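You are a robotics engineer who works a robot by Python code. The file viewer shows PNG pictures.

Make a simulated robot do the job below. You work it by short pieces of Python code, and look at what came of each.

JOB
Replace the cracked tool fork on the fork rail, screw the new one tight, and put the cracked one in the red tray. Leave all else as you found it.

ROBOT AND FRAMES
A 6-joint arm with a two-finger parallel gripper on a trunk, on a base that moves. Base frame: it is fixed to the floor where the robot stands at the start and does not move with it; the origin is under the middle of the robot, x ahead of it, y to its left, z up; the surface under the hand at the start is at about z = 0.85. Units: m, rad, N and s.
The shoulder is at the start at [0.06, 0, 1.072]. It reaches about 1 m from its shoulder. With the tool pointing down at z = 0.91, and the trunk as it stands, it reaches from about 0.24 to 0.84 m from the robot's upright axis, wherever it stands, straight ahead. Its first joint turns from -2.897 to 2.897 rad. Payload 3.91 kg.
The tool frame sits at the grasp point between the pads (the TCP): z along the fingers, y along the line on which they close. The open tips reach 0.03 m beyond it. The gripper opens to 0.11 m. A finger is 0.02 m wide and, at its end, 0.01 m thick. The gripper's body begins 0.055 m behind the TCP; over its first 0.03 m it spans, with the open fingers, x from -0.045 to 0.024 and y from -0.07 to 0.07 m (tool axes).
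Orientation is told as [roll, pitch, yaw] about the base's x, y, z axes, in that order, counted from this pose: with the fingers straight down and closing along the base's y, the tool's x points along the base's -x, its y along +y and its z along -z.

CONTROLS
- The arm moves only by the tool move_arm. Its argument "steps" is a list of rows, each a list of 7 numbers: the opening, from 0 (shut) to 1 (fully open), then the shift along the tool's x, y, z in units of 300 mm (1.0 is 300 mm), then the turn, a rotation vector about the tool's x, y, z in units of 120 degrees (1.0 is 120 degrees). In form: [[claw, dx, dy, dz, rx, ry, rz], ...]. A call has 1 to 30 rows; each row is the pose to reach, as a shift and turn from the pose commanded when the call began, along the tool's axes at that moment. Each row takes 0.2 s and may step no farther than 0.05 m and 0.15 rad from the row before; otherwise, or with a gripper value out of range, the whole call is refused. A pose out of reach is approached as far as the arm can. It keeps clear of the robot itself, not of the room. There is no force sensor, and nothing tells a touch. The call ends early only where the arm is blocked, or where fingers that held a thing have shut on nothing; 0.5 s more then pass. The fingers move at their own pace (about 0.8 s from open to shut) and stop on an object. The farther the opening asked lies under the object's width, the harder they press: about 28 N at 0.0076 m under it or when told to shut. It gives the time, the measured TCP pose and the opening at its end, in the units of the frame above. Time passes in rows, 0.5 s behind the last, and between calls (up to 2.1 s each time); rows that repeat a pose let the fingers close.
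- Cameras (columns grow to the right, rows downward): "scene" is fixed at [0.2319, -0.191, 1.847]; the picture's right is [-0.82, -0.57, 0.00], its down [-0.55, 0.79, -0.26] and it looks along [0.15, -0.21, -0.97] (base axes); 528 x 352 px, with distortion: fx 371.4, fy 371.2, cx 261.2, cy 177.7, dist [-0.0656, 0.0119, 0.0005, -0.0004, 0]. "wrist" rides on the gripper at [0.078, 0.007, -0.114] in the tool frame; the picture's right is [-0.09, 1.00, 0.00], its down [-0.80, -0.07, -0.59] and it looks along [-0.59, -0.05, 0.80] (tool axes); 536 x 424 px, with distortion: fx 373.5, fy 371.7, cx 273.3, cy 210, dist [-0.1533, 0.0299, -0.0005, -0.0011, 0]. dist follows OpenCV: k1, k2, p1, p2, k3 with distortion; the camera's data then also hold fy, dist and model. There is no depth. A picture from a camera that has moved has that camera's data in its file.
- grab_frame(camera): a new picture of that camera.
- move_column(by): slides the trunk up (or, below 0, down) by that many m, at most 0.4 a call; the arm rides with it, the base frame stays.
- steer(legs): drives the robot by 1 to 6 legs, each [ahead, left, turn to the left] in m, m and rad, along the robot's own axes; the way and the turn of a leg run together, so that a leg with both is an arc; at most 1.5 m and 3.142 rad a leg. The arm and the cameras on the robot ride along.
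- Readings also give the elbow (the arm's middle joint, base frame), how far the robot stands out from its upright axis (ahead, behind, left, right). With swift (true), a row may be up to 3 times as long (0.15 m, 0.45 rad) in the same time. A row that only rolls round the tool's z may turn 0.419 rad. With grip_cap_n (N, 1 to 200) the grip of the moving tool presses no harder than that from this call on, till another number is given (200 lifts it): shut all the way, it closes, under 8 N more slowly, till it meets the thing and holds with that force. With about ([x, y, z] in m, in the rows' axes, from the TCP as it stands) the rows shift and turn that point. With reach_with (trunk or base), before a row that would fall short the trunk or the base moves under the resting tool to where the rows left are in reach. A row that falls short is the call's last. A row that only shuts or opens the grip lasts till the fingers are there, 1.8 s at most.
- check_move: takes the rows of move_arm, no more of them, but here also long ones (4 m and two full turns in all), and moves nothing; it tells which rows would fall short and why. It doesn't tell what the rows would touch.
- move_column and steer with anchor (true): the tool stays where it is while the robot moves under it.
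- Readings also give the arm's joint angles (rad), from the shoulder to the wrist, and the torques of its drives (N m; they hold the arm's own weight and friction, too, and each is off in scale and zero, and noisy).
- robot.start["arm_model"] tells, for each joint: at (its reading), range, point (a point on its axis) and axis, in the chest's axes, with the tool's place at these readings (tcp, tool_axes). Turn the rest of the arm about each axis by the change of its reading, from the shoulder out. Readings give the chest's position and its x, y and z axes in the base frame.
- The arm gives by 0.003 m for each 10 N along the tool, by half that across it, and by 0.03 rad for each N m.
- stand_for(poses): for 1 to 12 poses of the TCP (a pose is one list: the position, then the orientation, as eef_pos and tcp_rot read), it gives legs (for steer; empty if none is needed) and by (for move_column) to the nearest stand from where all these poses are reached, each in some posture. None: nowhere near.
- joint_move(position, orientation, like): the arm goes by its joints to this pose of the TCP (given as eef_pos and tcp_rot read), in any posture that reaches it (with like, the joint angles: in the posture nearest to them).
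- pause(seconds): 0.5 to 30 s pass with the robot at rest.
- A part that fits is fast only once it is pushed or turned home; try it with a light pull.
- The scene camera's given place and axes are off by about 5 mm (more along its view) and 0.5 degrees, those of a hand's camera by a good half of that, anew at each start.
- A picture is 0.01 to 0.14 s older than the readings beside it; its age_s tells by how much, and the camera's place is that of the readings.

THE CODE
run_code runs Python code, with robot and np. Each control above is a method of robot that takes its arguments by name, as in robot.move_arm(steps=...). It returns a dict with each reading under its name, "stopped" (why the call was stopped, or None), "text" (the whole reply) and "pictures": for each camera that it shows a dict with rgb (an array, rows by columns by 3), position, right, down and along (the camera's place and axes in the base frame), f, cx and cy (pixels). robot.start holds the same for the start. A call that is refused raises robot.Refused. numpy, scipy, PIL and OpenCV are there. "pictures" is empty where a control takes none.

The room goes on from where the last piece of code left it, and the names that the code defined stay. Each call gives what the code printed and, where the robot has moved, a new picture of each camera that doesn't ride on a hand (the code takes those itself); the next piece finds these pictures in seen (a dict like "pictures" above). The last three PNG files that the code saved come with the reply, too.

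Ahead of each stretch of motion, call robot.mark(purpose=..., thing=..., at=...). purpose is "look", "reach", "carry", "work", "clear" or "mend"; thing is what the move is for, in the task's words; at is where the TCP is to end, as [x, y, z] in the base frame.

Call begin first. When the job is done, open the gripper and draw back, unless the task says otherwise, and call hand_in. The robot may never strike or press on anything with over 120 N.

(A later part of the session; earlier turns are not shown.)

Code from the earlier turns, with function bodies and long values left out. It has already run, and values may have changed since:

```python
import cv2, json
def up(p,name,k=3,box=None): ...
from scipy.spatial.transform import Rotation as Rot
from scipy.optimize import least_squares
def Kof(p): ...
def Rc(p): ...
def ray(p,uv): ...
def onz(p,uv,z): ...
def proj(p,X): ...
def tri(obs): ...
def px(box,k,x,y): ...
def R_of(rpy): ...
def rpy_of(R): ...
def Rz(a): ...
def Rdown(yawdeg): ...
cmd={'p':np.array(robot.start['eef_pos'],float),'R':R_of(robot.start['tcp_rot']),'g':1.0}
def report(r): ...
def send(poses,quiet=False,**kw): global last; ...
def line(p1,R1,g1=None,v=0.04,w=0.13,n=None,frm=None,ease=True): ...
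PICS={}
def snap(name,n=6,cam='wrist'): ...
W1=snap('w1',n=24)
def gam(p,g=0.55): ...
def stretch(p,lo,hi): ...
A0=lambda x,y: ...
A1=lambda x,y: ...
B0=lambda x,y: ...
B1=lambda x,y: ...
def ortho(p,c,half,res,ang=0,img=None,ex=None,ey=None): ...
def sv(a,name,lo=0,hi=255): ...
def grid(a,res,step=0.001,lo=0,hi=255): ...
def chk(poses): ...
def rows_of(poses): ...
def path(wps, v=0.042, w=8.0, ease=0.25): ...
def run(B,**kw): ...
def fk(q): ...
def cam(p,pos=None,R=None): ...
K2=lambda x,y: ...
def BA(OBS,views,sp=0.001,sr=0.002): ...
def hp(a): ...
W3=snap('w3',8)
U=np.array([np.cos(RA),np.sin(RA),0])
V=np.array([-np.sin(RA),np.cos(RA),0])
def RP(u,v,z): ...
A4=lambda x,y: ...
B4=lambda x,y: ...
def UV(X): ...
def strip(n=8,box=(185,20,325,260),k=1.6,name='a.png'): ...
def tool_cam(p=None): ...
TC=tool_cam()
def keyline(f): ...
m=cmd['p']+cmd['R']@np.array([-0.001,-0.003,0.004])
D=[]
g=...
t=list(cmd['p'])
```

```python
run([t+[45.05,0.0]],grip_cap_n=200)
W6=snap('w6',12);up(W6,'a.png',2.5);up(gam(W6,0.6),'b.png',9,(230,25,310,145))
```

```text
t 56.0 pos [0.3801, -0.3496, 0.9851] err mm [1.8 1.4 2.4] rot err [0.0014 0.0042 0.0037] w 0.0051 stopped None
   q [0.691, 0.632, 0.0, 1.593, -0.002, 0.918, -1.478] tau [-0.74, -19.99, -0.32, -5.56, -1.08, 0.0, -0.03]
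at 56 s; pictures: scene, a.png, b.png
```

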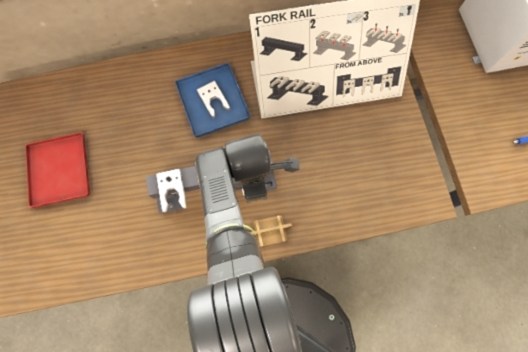

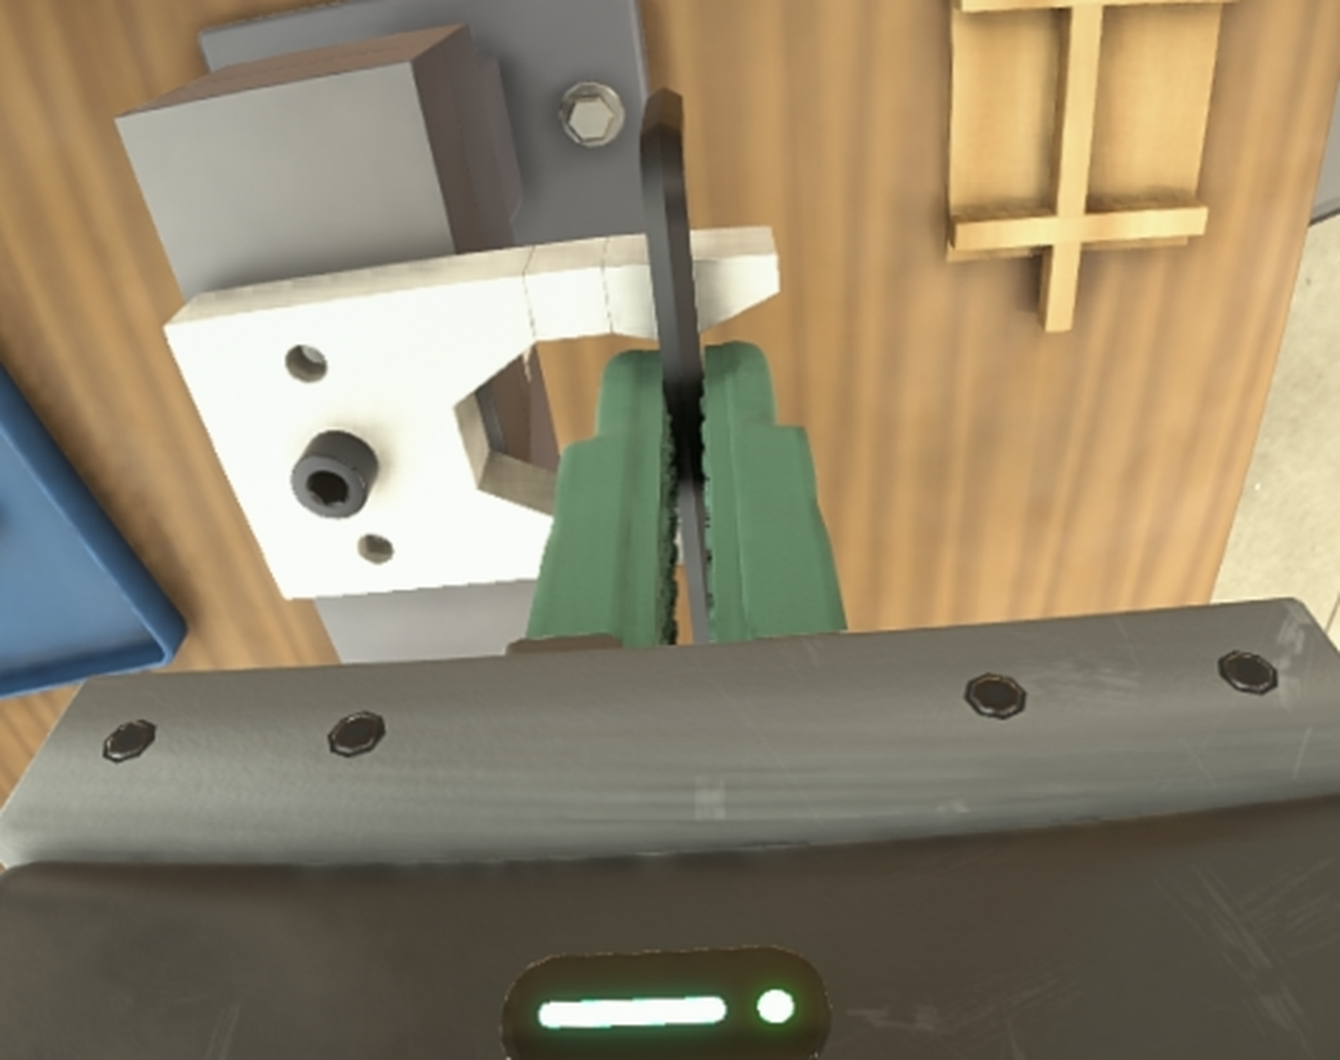

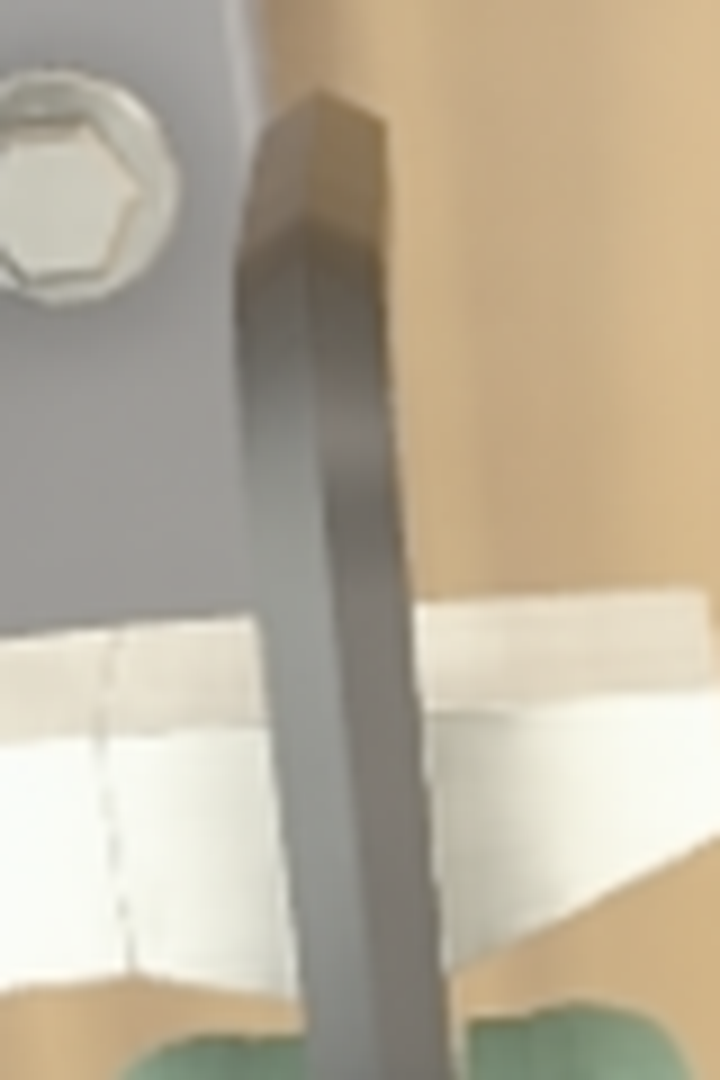

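```python
def keytip(pts,z):
    o,l,r=[onz(TC,uv,z) for uv in pts]
    print('corners',o*1000,l*1000,r*1000)
    return (o-[0.00346,0,0]+(l+r)/2-[0.00173,0,0])/2
T6=lambda x,y:px((230,25),9,x,y)
KT=keytip([T6(322,88),T6(258,133),T6(388,124)],0.050);print(KT)
def tcp_for(pt,yaw,off): return np.array(pt)-Rdown(yaw)@off
def path_pt(wps,off,**kw):
    sp=cmd['p'].copy();cmd['p']=sp+cmd['R']@off
    try: B=path(wps,**kw)
    finally: cmd['p']=sp
    for b in B: b[:3]=tcp_for(b[:3],b[3],off)
    return B
BIAS=np.array([0.0013,0.0023,-0.0004])
SC=RP(0,0,0.9692)
k0=cmd['p']+cmd['R']@KT
hov=SC-BIAS+[0,0,0.005]
B=path_pt([list(k0+[0,0,0.036])+[43,0],list(k0+0.3*(hov-k0)*[1,1,0]+[0,0,0.062])+[15,0],list(hov+[-0.004,0.0,0.010])+[-40,0],list(hov)+[-46.5,0]],KT,v=0.03)
print(len(B));robot.mark(purpose='carry',thing='hex key',at=B[-1,:3].tolist())
run(B)
W7=snap('w7',12);up(W7,'a.png',2.5);up(gam(W7,0.6),'b.png',14,(235,15,295,85))
```

```text
corners [47.3173  0.1802 50.    ] [45.583  -2.9164 50.    ] [45.4515  3.0042 50.    ]
[0.0438 0.0001 0.05  ]
14
t 59.9 pos [0.5212, -0.3516, 1.0259] err mm [1.3 1.3 1.3] rot err [0.0014 0.0014 0.0036] w 0.0051 stopped None
   q [0.539, 0.764, 0.0, 1.203, 0.002, 1.175, 0.269] tau [-0.38, -24.76, -0.27, -6.96, -0.98, 0.03, -0.05]
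at 60 s; pictures: scene, a.png, b.png
```

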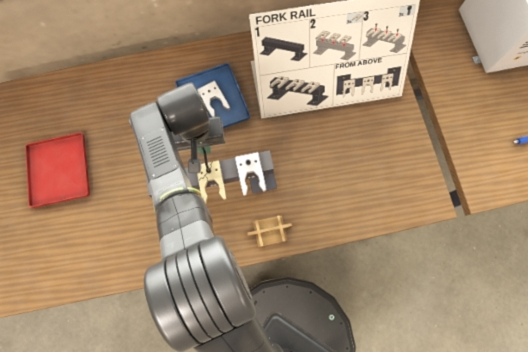

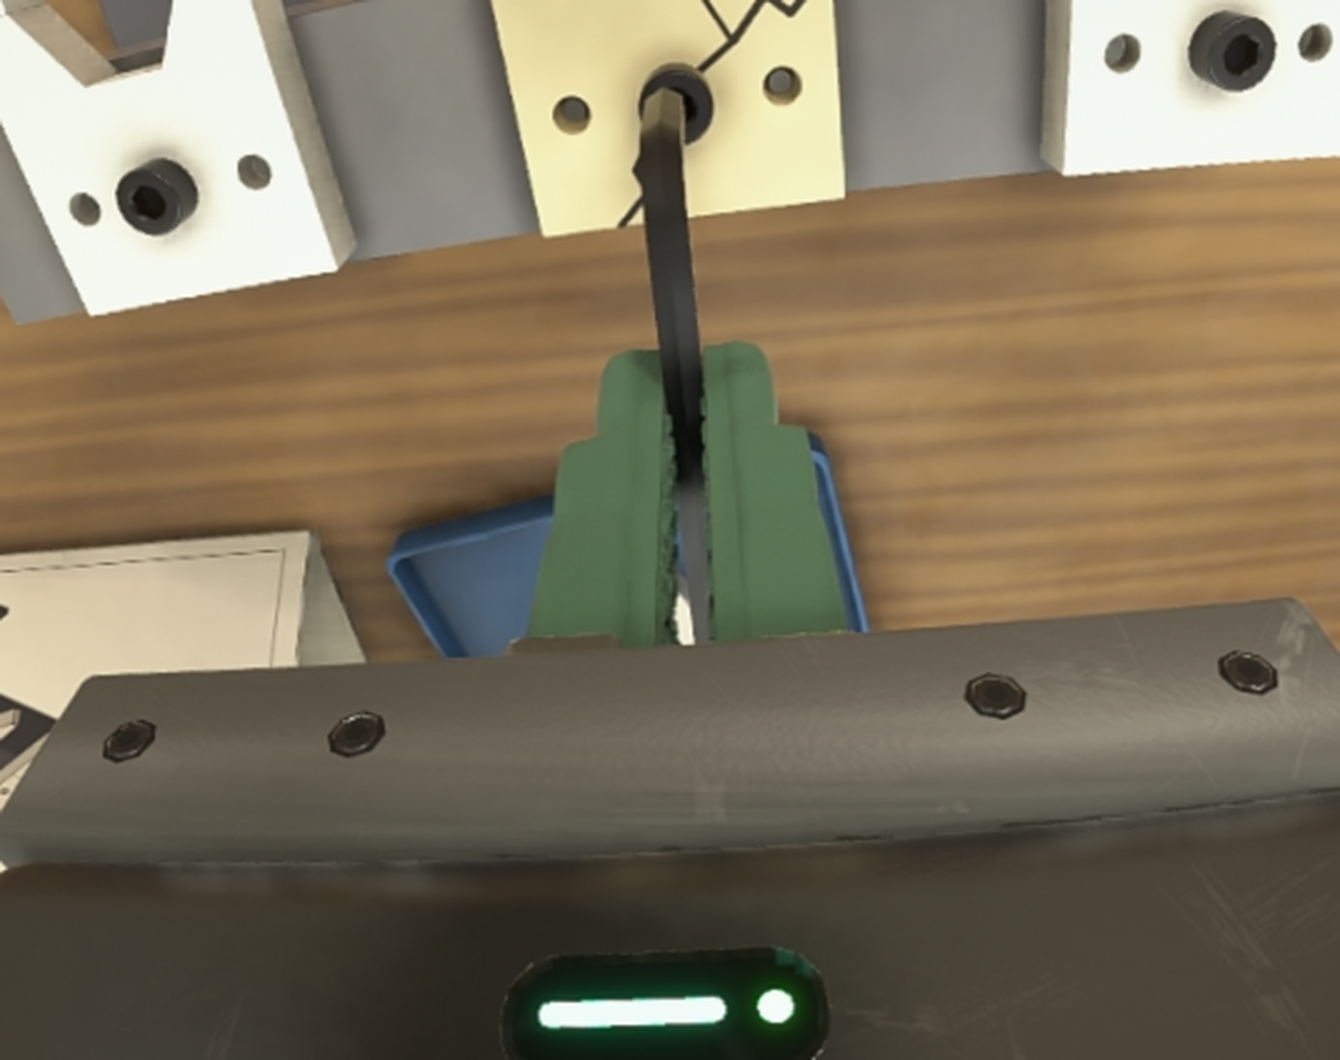

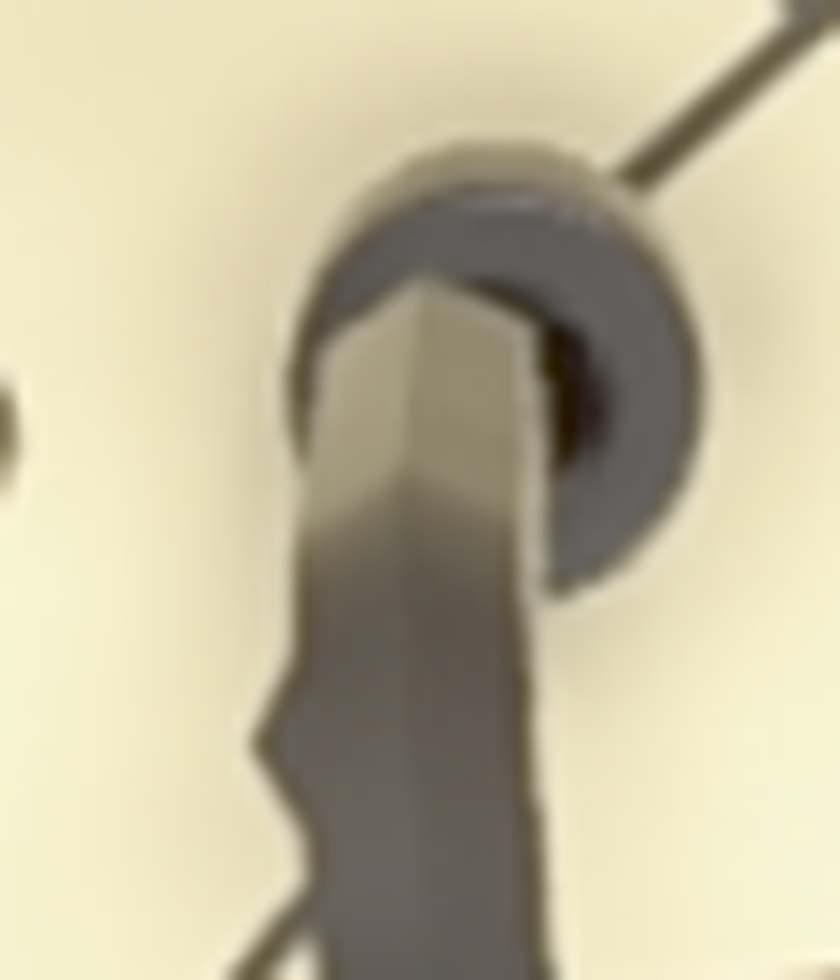

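```python
from scipy.ndimage import map_coordinates
ZF=0.9615;PITCH=0.0998;DW=0.01897
def circ_center(p,c,X,r,search=0.006,sign=1,dbg=False,minc=25):
    # find centre (image px) of a dark disc of radius r lying flat near X, as seen by camera c
    g=p['f32'].mean(2);res=1.5e-4;half=search+r+0.002
    uv=proj(c,X)[0]
    if not(3<uv[0]<532 and 3<uv[1]<420): return None
    A=ortho(c,X,half,res,img=g);n=int((r+0.0012)/res);yy,xx=np.mgrid[-n:n+1,-n:n+1];rr=np.hypot(xx,yy)*res
    T=np.where((rr>r)&(rr<r+0.001),1.,0)/((rr>r)&(rr<r+0.001)).sum()-np.where((rr<=r)&(rr>r-0.001),1.,0)/((rr<=r)&(rr>r-0.001)).sum()
    Rm=cv2.matchTemplate(A.astype(np.float32),(sign*T).astype(np.float32),cv2.TM_CCORR);j,i=np.unravel_index(Rm.argmax(),Rm.shape)
    if Rm.max()<minc: return None
    m=(A.shape[0]-1)/2;Y=np.array(X)+[(i+n-m)*res,-(j+n-m)*res,0]
    th=np.linspace(0,2*np.pi,48,endpoint=False);D=np.c_[np.cos(th),np.sin(th),0*th];rs=np.linspace(r-0.0009,r+0.0009,37)
    for it in range(2):
        uv=proj(c,(Y+D[:,None]*rs[None,:,None]).reshape(-1,3));I=map_coordinates(g,[uv[:,1],uv[:,0]],order=3).reshape(48,-1)
        G=np.clip(sign*np.gradient(I,axis=1),0,None)**3+1e-9;re=(G*rs).sum(1)/G.sum(1)
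        s=least_squares(lambda x:(re-x[2]-D[:,:2]@x[:2])*1e4,[0,0,r],loss='cauchy',f_scale=0.7,x_scale=1e-4);Y=Y+[s.x[0],s.x[1],0]
    inl=(np.abs(s.fun)<1.6).mean()
    if dbg: print('   r',round(s.x[2]*1000,2),'inl',round(inl,2),'c',round(float(Rm.max())))
    return (proj(c,Y)[0],inl,s.x[2])
def locate(p,forks=(-1,0,1),extra=[],verbose=True,sr=0.003):
    pos0=p['cp']+BIAS;c=cam(p,pos0,p['cR']);obs=list(extra)
    for f in forks:
        for s in(-1,1):
            X=RP(f*PITCH+s*DW,0,ZF);o=circ_center(p,c,X,0.0032,0.0045)
            if o and o[1]>0.8: obs.append((X,o[0]))
    def mk(x): return pos0+x[:3],Rot.from_rotvec(x[3:]).as_matrix()@p['cR']
    def res(x):
        c=cam(p,*mk(x));return np.concatenate([(proj(c,X)[0]-uv)/0.15 for X,uv in obs]+[x[:3]/[0.003,0.003,0.0012],(x[3:]-[0.0005,0.0022,0])/[sr,sr,0.008]])
    s=least_squares(res,np.zeros(6),x_scale=1e-3,loss='soft_l1');pos,R=mk(s.x)
    if verbose: print('n',len(obs),'res px',np.round(s.fun[:-6]*0.15,2),'\n  true-cmd mm',np.round((pos-p['cp'])*1000,2),'rot',s.x[3:])
    p['pos'],p['R']=pos,R
    return pos,R
pos,R=locate(W7)
o=circ_center(W7,cam(W7,pos,R),SC,0.0064,0.002,dbg=True);print('head centre',UV(onz(cam(W7,pos,R),o[0],SC[2])))
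print('tip',UV(pos+R@KT))
for n in('w1','w4','w6'):
    pp,RR=locate(PICS[n]);print(n,UV(pp))
```

```text
n 6 res px [-0.04 -0.05  0.08  0.06 -0.03 -0.03 -0.03  0.03  0.   -0.    0.03 -0.01] 
  true-cmd mm [-0.55  2.38  0.97] rot [0.0025 0.001  0.0042]
   r 6.47 inl 0.65 c 64
head centre [  0.0614   0.2189 969.2   ]
tip [ -1.3462   1.5243 975.6746]
n 4 res px [-0.02  0.03  0.03 -0.04 -0.    0.01 -0.01  0.  ] 
  true-cmd mm [ 0.37  2.92 -0.51] rot [0.0004 0.0024 0.0003]
w1 [ -27.4218    9.4301 1069.4941]
n 2 res px [-0.01 -0.01  0.01  0.01] 
  true-cmd mm [ 1.61  2.16 -0.04] rot [0.0004 0.002  0.0013]
w4 [ -98.9003   64.0159 1002.955 ]
n 2 res px [-0.01 -0.02  0.01  0.03] 
  true-cmd mm [0.   0.39 0.74] rot [0.0005 0.0018 0.0019]
w6 [-100.7964   59.7564  983.4425]
at 60 s; pictures: none, as the robot has not moved
```

```python
KT=keytip([T6(322,88),T6(258,133),T6(388,124)],0.0505)
SC=RP(0.00005,0.0001,0.9694)
pos,R=W7['pos'],W7['R']
d=SC+[0,0,0.001]-(pos+R@KT);t=cmd['p']+d
robot.mark(purpose='work',thing='hex key into the screw',at=(t-[0,0,0.006]).tolist())
run([list(t+[0,0,0.002])+[-46.7,0],list(t)+[-46.7,0]])
def lookkey(name):
    p=snap(name,8);pos,R=locate(p);print('tip',UV(pos+R@KT).round(2),'yaw',np.degrees(rpy_of(R)).round(2));up(gam(p,0.6),'b.png',14,(235,15,295,85));return p
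W8=lookkey('w8')
```

```text
corners [47.2274  0.162  50.5   ] [45.4877 -2.9443 50.5   ] [45.3558  2.9948 50.5   ]
t 60.8 pos [0.5224, -0.3503, 1.0211] err mm [0.6 2.5 1.3] rot err [ 0.0015  0.0028 -0.0029] w 0.0051 stopped None
   q [0.536, 0.773, 0.0, 1.201, 0.002, 1.169, 0.279] tau [-1.08, -23.93, 0.05, -7.11, -1.16, 0.17, -0.04]
n 6 res px [-0.    0.01  0.01  0.01  0.02 -0.06 -0.05 -0.01 -0.03  0.07  0.06 -0.02] 
  true-cmd mm [-0.36  2.5   1.35] rot [ 0.0028  0.0008 -0.0013]
tip [  0.68   0.03 970.79] yaw [  0.08   0.15 -46.77]
at 61 s; pictures: scene, b.png
```

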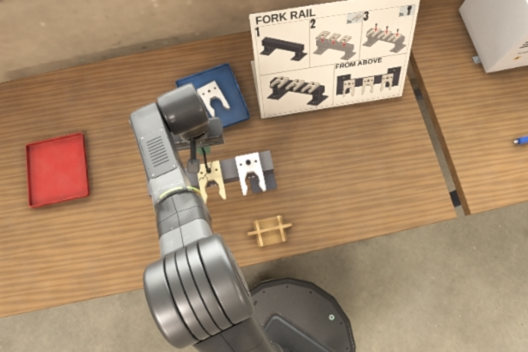

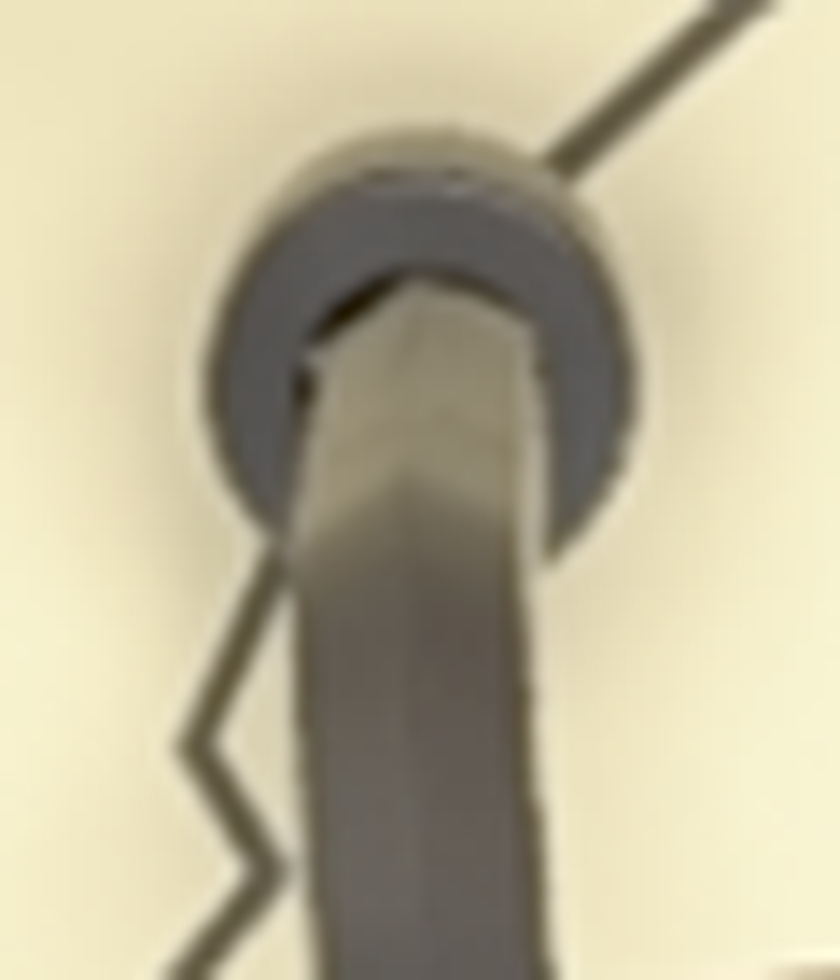

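```python
KT[1]=-0.00005
t=cmd['p']-0.00045*U+0.0001*V
run([list(t-[0,0,dz])+[-46.7,0] for dz in(0.001,0.003,0.006)])
W9=lookkey('w9')
```

```text
t 61.8 pos [0.5223, -0.3527, 1.0173] err mm [0.9 0.3 3.5] rot err [0.0065 0.0048 0.0001] w 0.0051 stopped None
   q [0.539, 0.782, 0.0, 1.196, 0.003, 1.169, 0.276] tau [-1.95, -21.17, -0.09, -4.44, -0.51, 0.25, 0.08]
n 5 res px [-0.   -0.05  0.03  0.07 -0.02 -0.06 -0.06  0.05  0.06 -0.01] 
  true-cmd mm [-0.02  1.13  4.24] rot [ 0.0033  0.0005 -0.0007]
tip [ -0.67  -1.04 967.69] yaw [  0.11   0.16 -46.74]
at 62 s; pictures: scene, b.png
```

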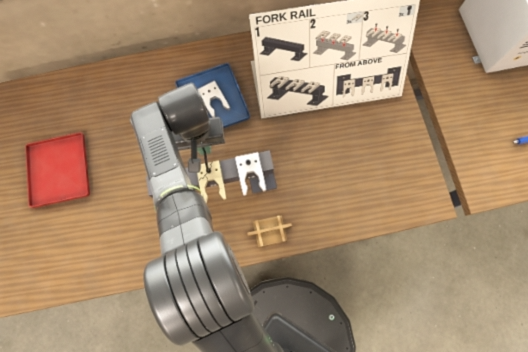

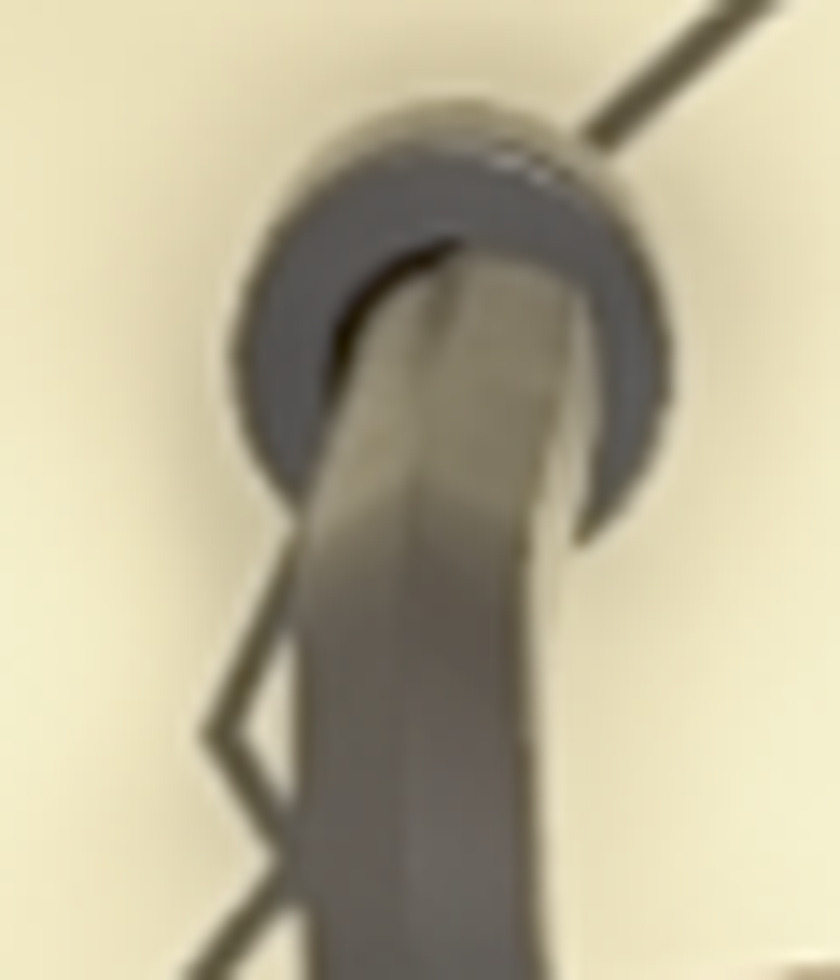

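```python
t=cmd['p']+[0,0,0.0045]
robot.mark(purpose='mend',thing='hex key into the screw',at=t.tolist())
run([list(t)+[-46.7,0]])
W10=lookkey('w10')
def toolview(p,z,c=None,half=0.009,res=2.5e-5,hi=150):
    c=[KT[0],KT[1],z] if c is None else [c[0],c[1],z]
    return grid(ortho(tool_cam(p),c,half,res,ex=np.array([0,1.,0]),ey=np.array([1.,0,0])),res,hi=hi)
sv(np.hstack([toolview(W8,0.0505),toolview(W10,0.0505)]),'a.png')
```

```text
t 62.3 pos [0.5228, -0.3511, 1.0185] err mm [1.4 1.9 0.2] rot err [ 0.0021  0.0006 -0.0019] w 0.0051 stopped None
   q [0.536, 0.777, 0.0, 1.203, 0.002, 1.164, 0.279] tau [-1.19, -24.96, -0.16, -7.24, -1.15, 0.03, -0.01]
n 6 res px [-0.02 -0.02  0.03  0.03  0.   -0.06  0.01  0.04 -0.18  0.04  0.13 -0.04] 
  true-cmd mm [-0.29  2.49  0.25] rot [ 0.0036  0.0001 -0.0009]
tip [  0.16   0.08 968.19] yaw [  0.14   0.15 -46.75]
at 62 s; pictures: scene, b.png, a.png
```

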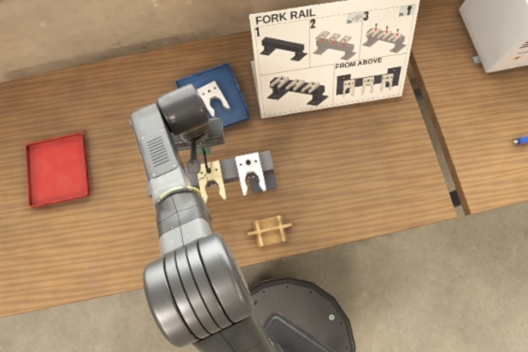

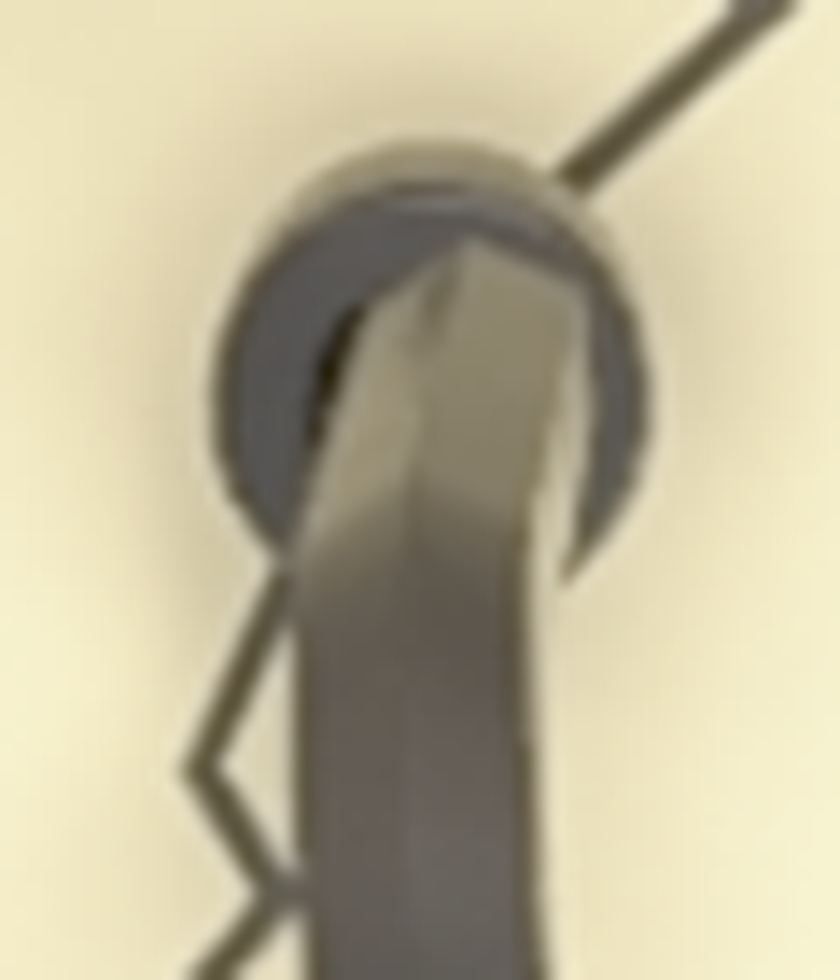

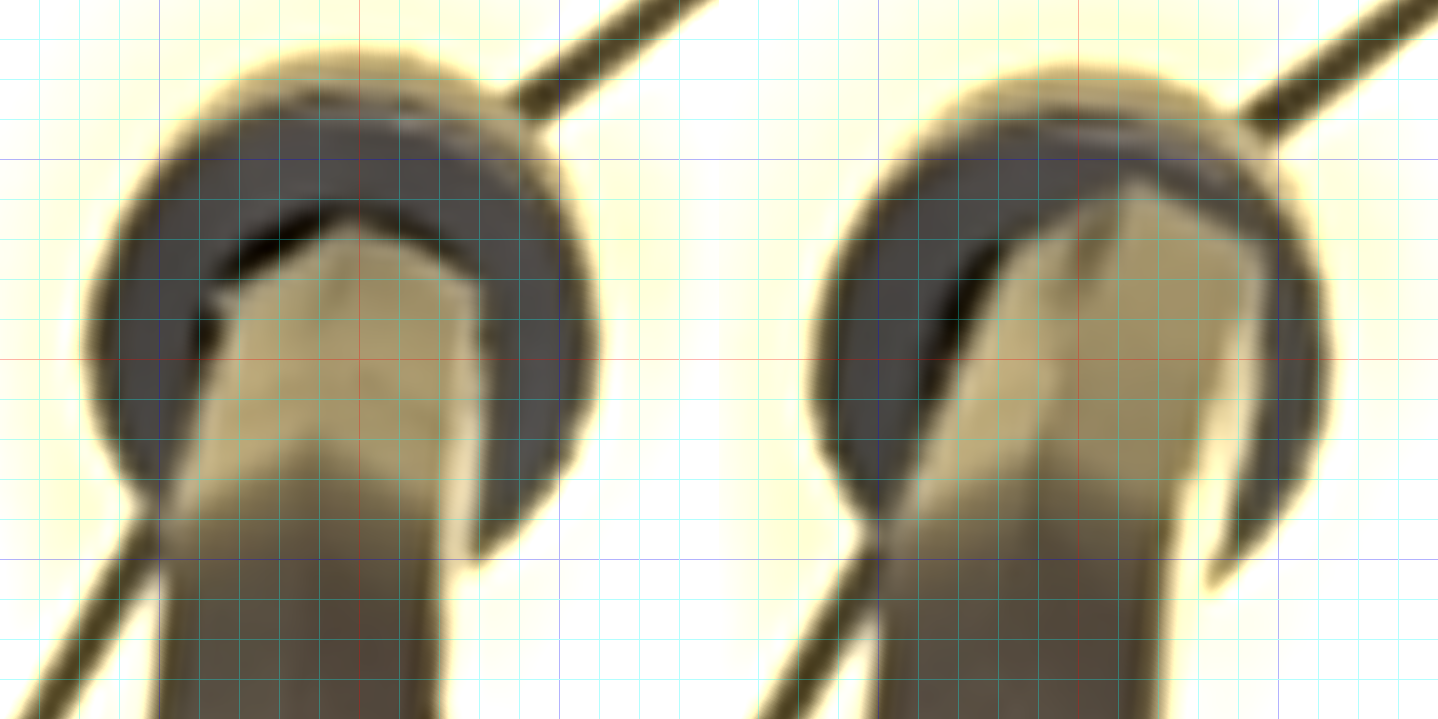

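```python
def CP(p): return cam(p,p['pos'],p['R'])
ims=[grid(ortho(CP(p),SC,0.007,2.5e-5),2.5e-5,lo=0,hi=h) for p,h in((W1,100),(W7,70),(W8,70))]
sv(np.hstack(ims),'a.png')
th=np.radians(np.arange(0,360,3.));g=W1['f32'].mean(2)
o=circ_center(W1,CP(W1),SC,0.0064,0.002,dbg=True);cc=onz(CP(W1),o[0],SC[2]);print(UV(cc))
for c in (SC,cc):
  for r in(0.0029,0.0031,0.0033,0.0035):
    uv=proj(CP(W1),c+[0,0,-0.0003]+r*np.c_[np.cos(th),np.sin(th),0*th]);I=map_coordinates(g,[uv[:,1],uv[:,0]],order=3)
    z=(-(I-I.mean())*np.exp(6j*th)).mean();print(r,np.degrees(np.angle(z))/6,abs(z))
def ecc_shift(pa,pb,box):
    a=pa['f32'].mean(2)[box[1]:box[3],box[0]:box[2]];b=pb['f32'].mean(2)[box[1]:box[3],box[0]:box[2]];return a,b
up(np.hstack([gam(p,0.6)[20:260,240:300] for p in(W7,W8,W9,W10)]),'b.png',5)
```

```text
r 6.48 inl 0.67 c 81
[  0.1798   0.1011 969.4   ]
0.0029 14.803871529763072 2.7828961565512786
0.0031 15.802020262126666 3.608773282578875
0.0033 16.13576550465595 3.5667972466344002
0.0035 15.666462894815716 2.6938802101294375
0.0029 14.729323197336976 2.3276548876449352
0.0031 15.731558761013014 3.2522302280798114
0.0033 15.96316375513677 3.3995141850249517
0.0035 15.349256948228765 2.716099029432273
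at 62 s; pictures: a.png, b.png
```

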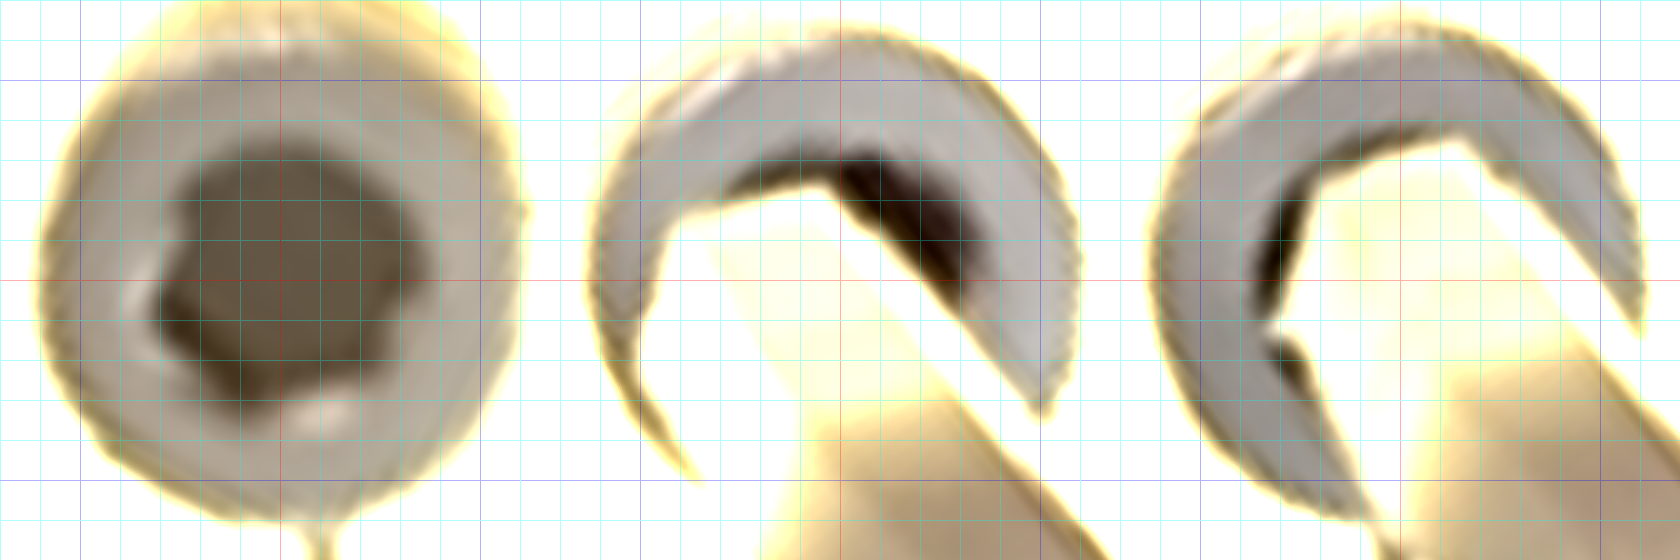

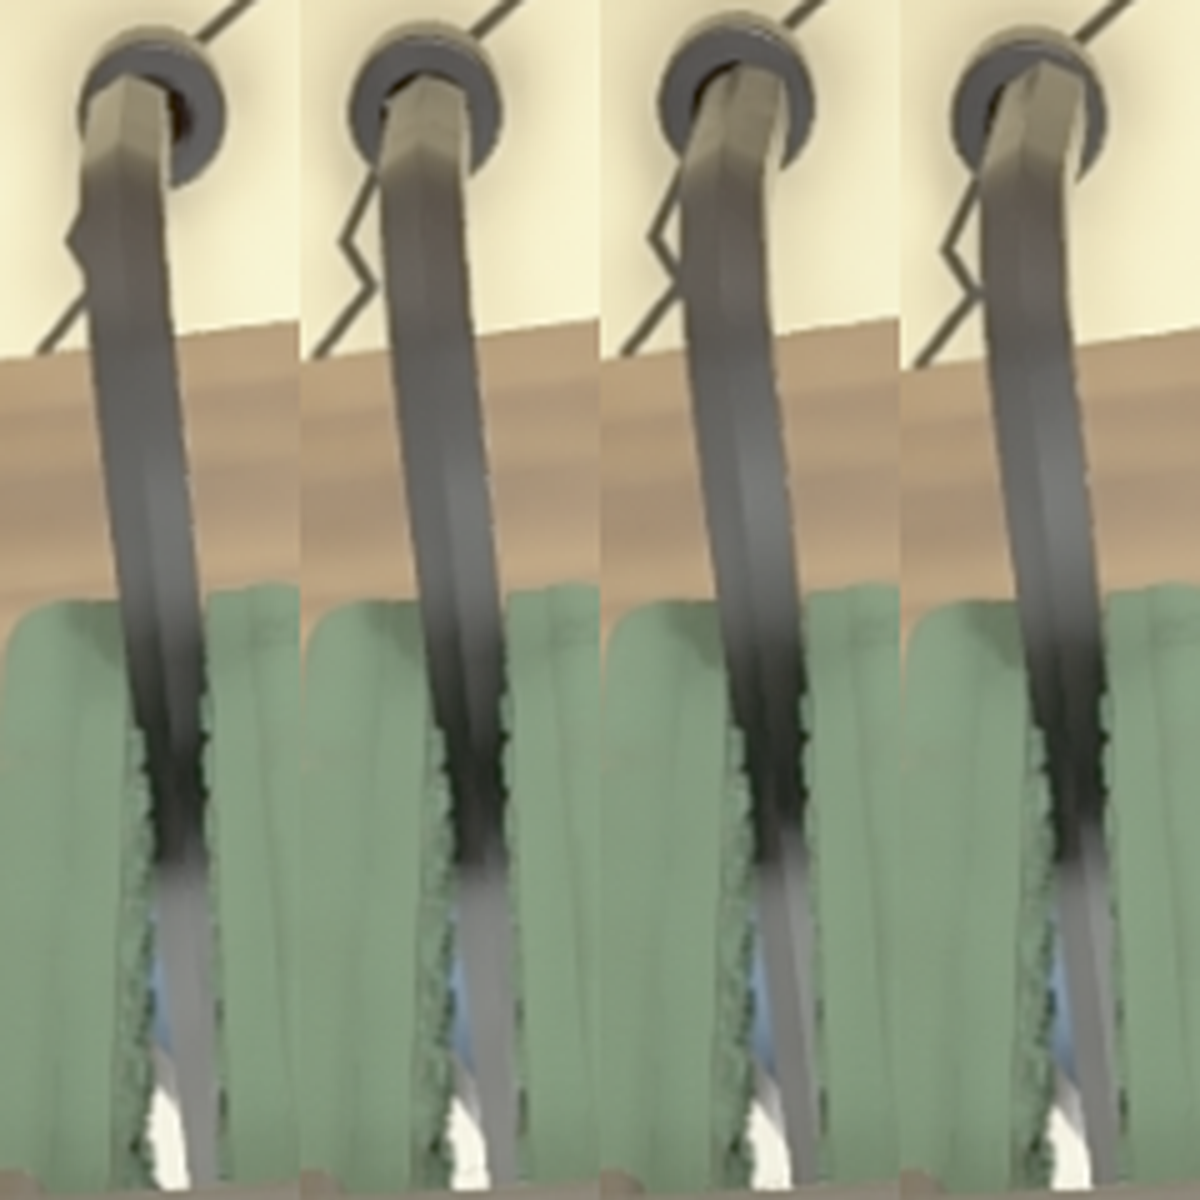

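```python
KZ=0.0185;KX=0.04372
HEXP=np.array([[0.00346,0,0],[0.00173,-0.003,0],[0.00173,0.003,0]])
def keyfit(pts,KX,KZ):
    piv=np.array([0,0,KZ]);t0=np.array([KX,0,0.032])
    def mk(x): Q=Rot.from_rotvec([x[0],x[1],0]).as_matrix();return piv+Q@t0,Q
    def res(x): t,Q=mk(x);return (proj(TC,t+HEXP@Q.T)-np.array(pts)).ravel()
    s=least_squares(res,[0,0]);t,Q=mk(s.x);print('key roll,pitch deg',np.degrees(s.x),'tip',t*1000,'res',s.fun.round(2));return t,Q
T8=lambda x,y:px((235,15),14,x,y)
keyfit([T8(424,277),T8(318,347),T8(533,329)],KX,KZ)
KT,KQ=keyfit([T8(474,234),T8(367,303),T8(586,286)],KX,KZ)
def keypose(p): 
    Rk=p['R']@KQ;tip=p['pos']+p['R']@KT;print('key tip',UV(tip).round(2),'rpy',np.degrees(rpy_of(Rk)).round(2));return tip,Rk
keypose(W10)
def cmd_for_key(tip,yaw,dp,dr):
    Rt=Rdown(yaw)@KQ.T;pt=np.array(tip)-Rt@KT
    return pt-dp,Rot.from_rotvec(-dr).as_matrix()@Rt
def offs(p): return p['pos']-p['cp'],Rot.from_matrix(p['R']@p['cR'].T).as_rotvec()
dp,dr=offs(W8)
robot.mark(purpose='mend',thing='hex key into the screw',at=cmd_for_key(SC,-44.3,dp,dr)[0].tolist())
send([(*cmd_for_key(SC+[0,0,0.0022],-45,dp,dr),0),(*cmd_for_key(SC+[0,0,0.0006],-44.3,dp,dr),0)]);cmd['yaw']=-44.3
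def lookkey(name):
    p=snap(name,8);locate(p);keypose(p);up(gam(p,0.6),'b.png',14,(235,15,295,85));return p
W11=lookkey('w11')
```

```text
key roll,pitch deg [0.2324 0.1569] tip [43.8075 -0.1295 50.3799] res [-0.22  0.04  0.5  -0.   -0.28 -0.07]
key roll,pitch deg [-2.8475  3.0239] tip [45.3465  1.5317 48.1106] res [-0.17 -0.02  0.49 -0.02 -0.32  0.  ]
key tip [  1.83   1.6  970.59] rpy [  2.99   3.17 -46.67]
t 63.0 pos [0.524, -0.3491, 1.0203] err mm [1.3 1.2 1.2] rot err [0.0067 0.0009 0.0007] w 0.0051 stopped None
   q [0.511, 0.757, 0.0, 1.25, -0.066, 1.098, 0.288] tau [-0.26, -23.13, -0.46, -6.75, -1.29, -0.37, -0.05]
n 5 res px [ 0.01 -0.04  0.02  0.02 -0.02  0.02 -0.05  0.01  0.06 -0.01] 
  true-cmd mm [-0.65  2.13  0.87] rot [ 0.0053 -0.0005 -0.0035]
key tip [ -0.19   0.09 969.55] rpy [  0.15   0.05 -44.43]
at 63 s; pictures: scene, b.png
```

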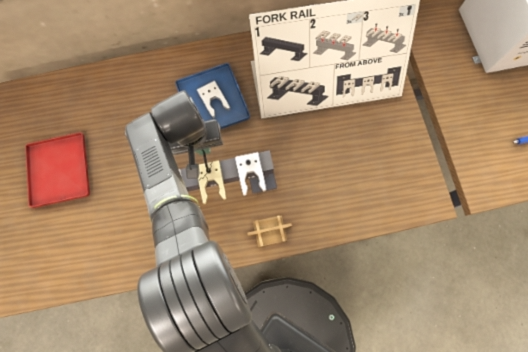

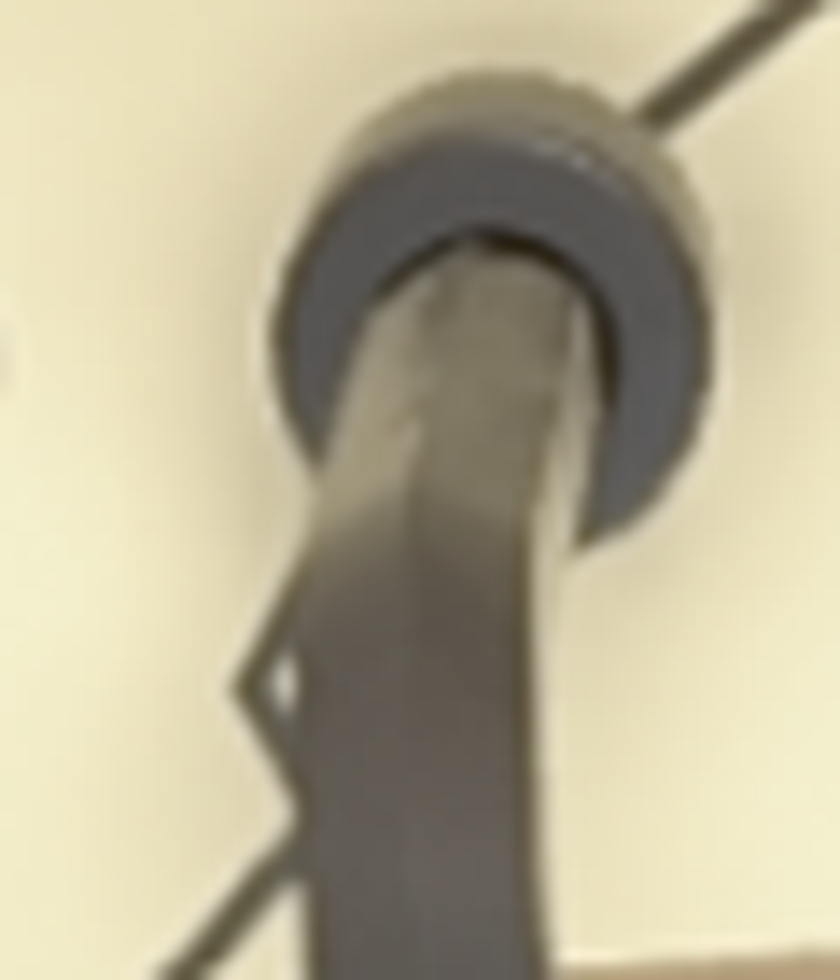

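```python
def nudge(du,dv,dz,dyaw=0,off=None,base=None):
    off=KT if off is None else off
    p,R=(cmd['p'],cmd['R']) if base is None else base[:2]
    R2=Rz(np.radians(dyaw))@R
    return (p+R@off+1e-3*(du*U+dv*V+np.array([0,0,dz]))-R2@off,R2,cmd['g'])
robot.mark(purpose='work',thing='hex key into the screw',at=(cmd['p']-[0,0,0.004]).tolist())
send([nudge(0.25,0,-0.4),nudge(0.25,0,-1.6)])
W12=lookkey('w12')
```

```text
t 63.6 pos [0.5246, -0.3491, 1.0167] err mm [ 1.8  1.  -0.8] rot err [ 0.006  -0.0027 -0.0002] w 0.0051 stopped None
   q [0.511, 0.759, 0.0, 1.253, -0.065, 1.089, 0.288] tau [0.64, -23.65, -0.26, -7.38, -1.47, -0.06, -0.09]
n 5 res px [ 0.07 -0.03 -0.05  0.02 -0.06  0.    0.02 -0.    0.03  0.01] 
  true-cmd mm [-0.62  2.14  0.24] rot [ 0.0058 -0.001   0.0015]
key tip [ -0.09   0.08 967.32] rpy [  0.2    0.04 -44.14]
at 64 s; pictures: scene, b.png
```

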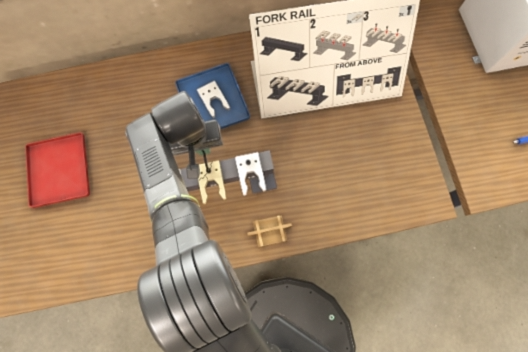

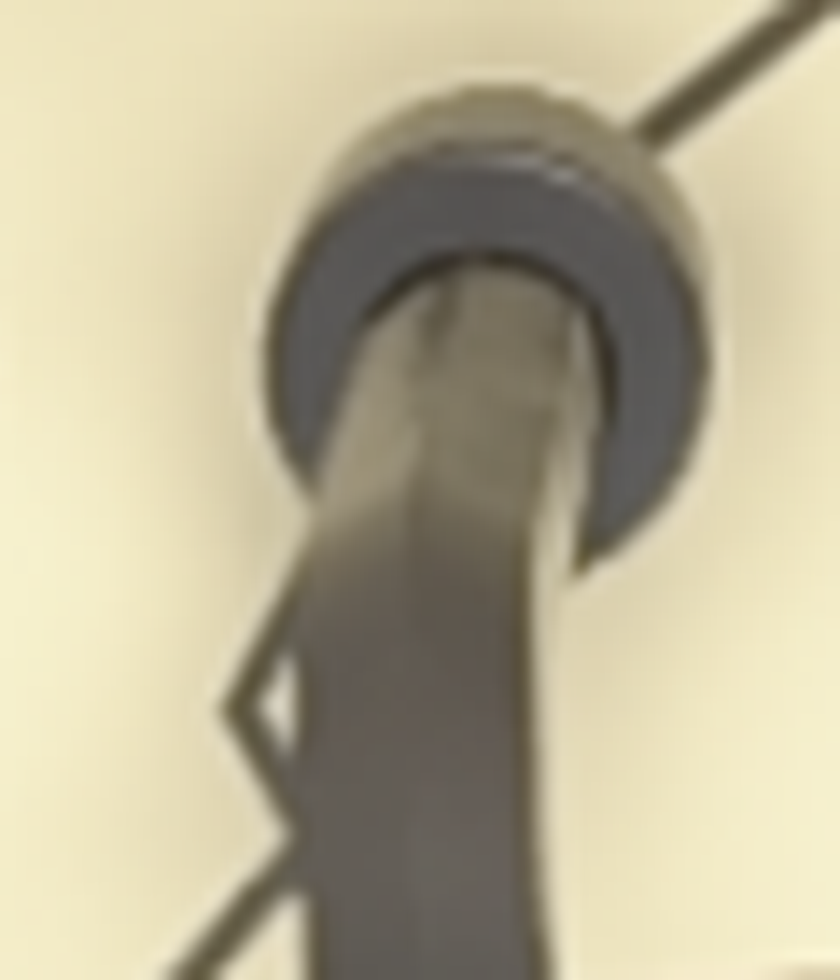

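```python
send([nudge(0.1,0,-1.2),nudge(0.1,0,-2.5)])
W13=lookkey('w13')
```

```text
t 64.3 pos [0.524, -0.3489, 1.0165] err mm [1.1 1.1 1.5] rot err [0.0052 0.0023 0.0036] w 0.0051 stopped None
   q [0.51, 0.761, 0.0, 1.255, -0.068, 1.086, 0.29] tau [-0.38, -24.08, -0.46, -7.65, -1.08, -0.35, -0.03]
n 5 res px [ 0.05 -0.06 -0.04  0.01 -0.04  0.05  0.01  0.02  0.03 -0.04] 
  true-cmd mm [-0.56  2.18  1.25] rot [ 0.0044 -0.0001  0.0022]
key tip [ -0.03   0.05 965.82] rpy [  0.1    0.03 -44.1 ]
at 64 s; pictures: scene, b.png
```

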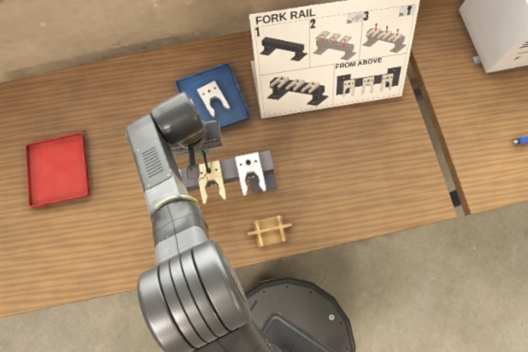

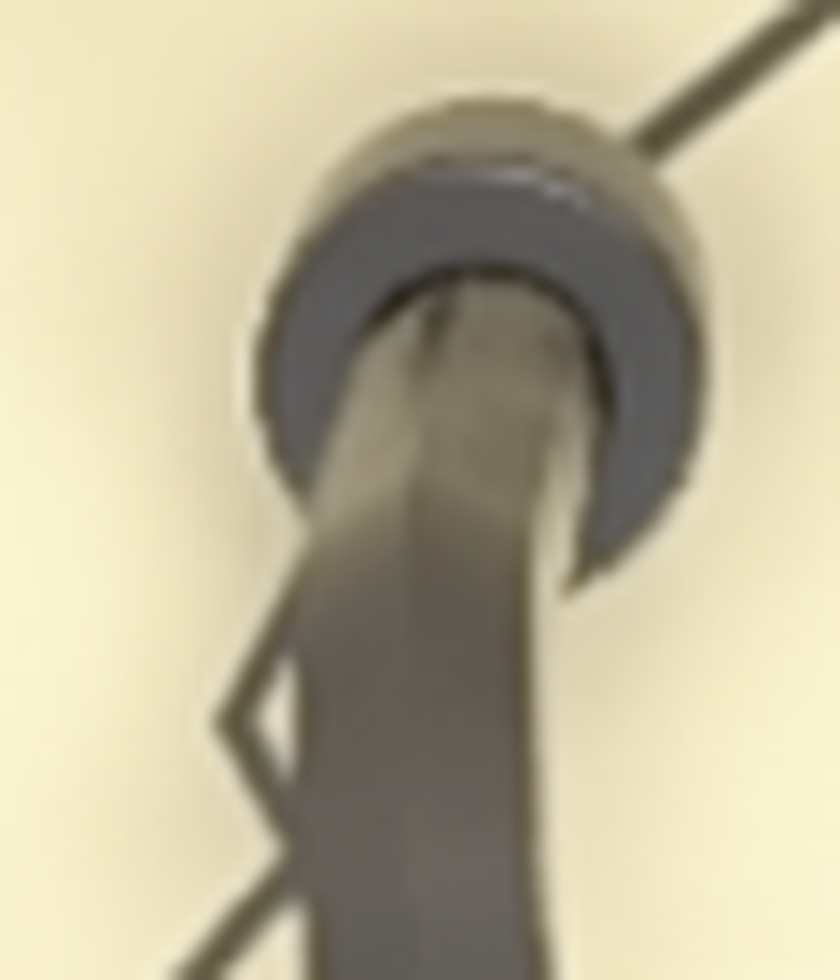

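```python
robot.mark(purpose='work',thing='screw of the cracked fork (loosen with hex key)',at=nudge(0,0,-1.5,12)[0].tolist())
send([nudge(0,0,-1.5)]+[nudge(0,0,-1.5,a) for a in(2,5,8,12)])
W14=lookkey('w14');up(W14,'a.png',2)
```

```text
t 65.5 pos [0.5304, -0.342, 1.0154] err mm [2.2 0.9 1.9] rot err [-0.0009  0.0057 -0.0051] w 0.0051 stopped None
   q [0.496, 0.759, 0.0, 1.26, -0.065, 1.075, 0.101] tau [-0.82, -22.29, -0.41, -6.94, -0.9, -0.17, -0.05]
n 5 res px [-0.05  0.01  0.09 -0.06 -0.01  0.05 -0.13  0.05  0.08 -0.04] 
  true-cmd mm [-0.64  2.21  2.07] rot [ 0.0004  0.0027 -0.006 ]
key tip [  0.04   0.14 965.12] rpy [ -0.14   0.   -32.57]
at 66 s; pictures: scene, b.png, a.png
```

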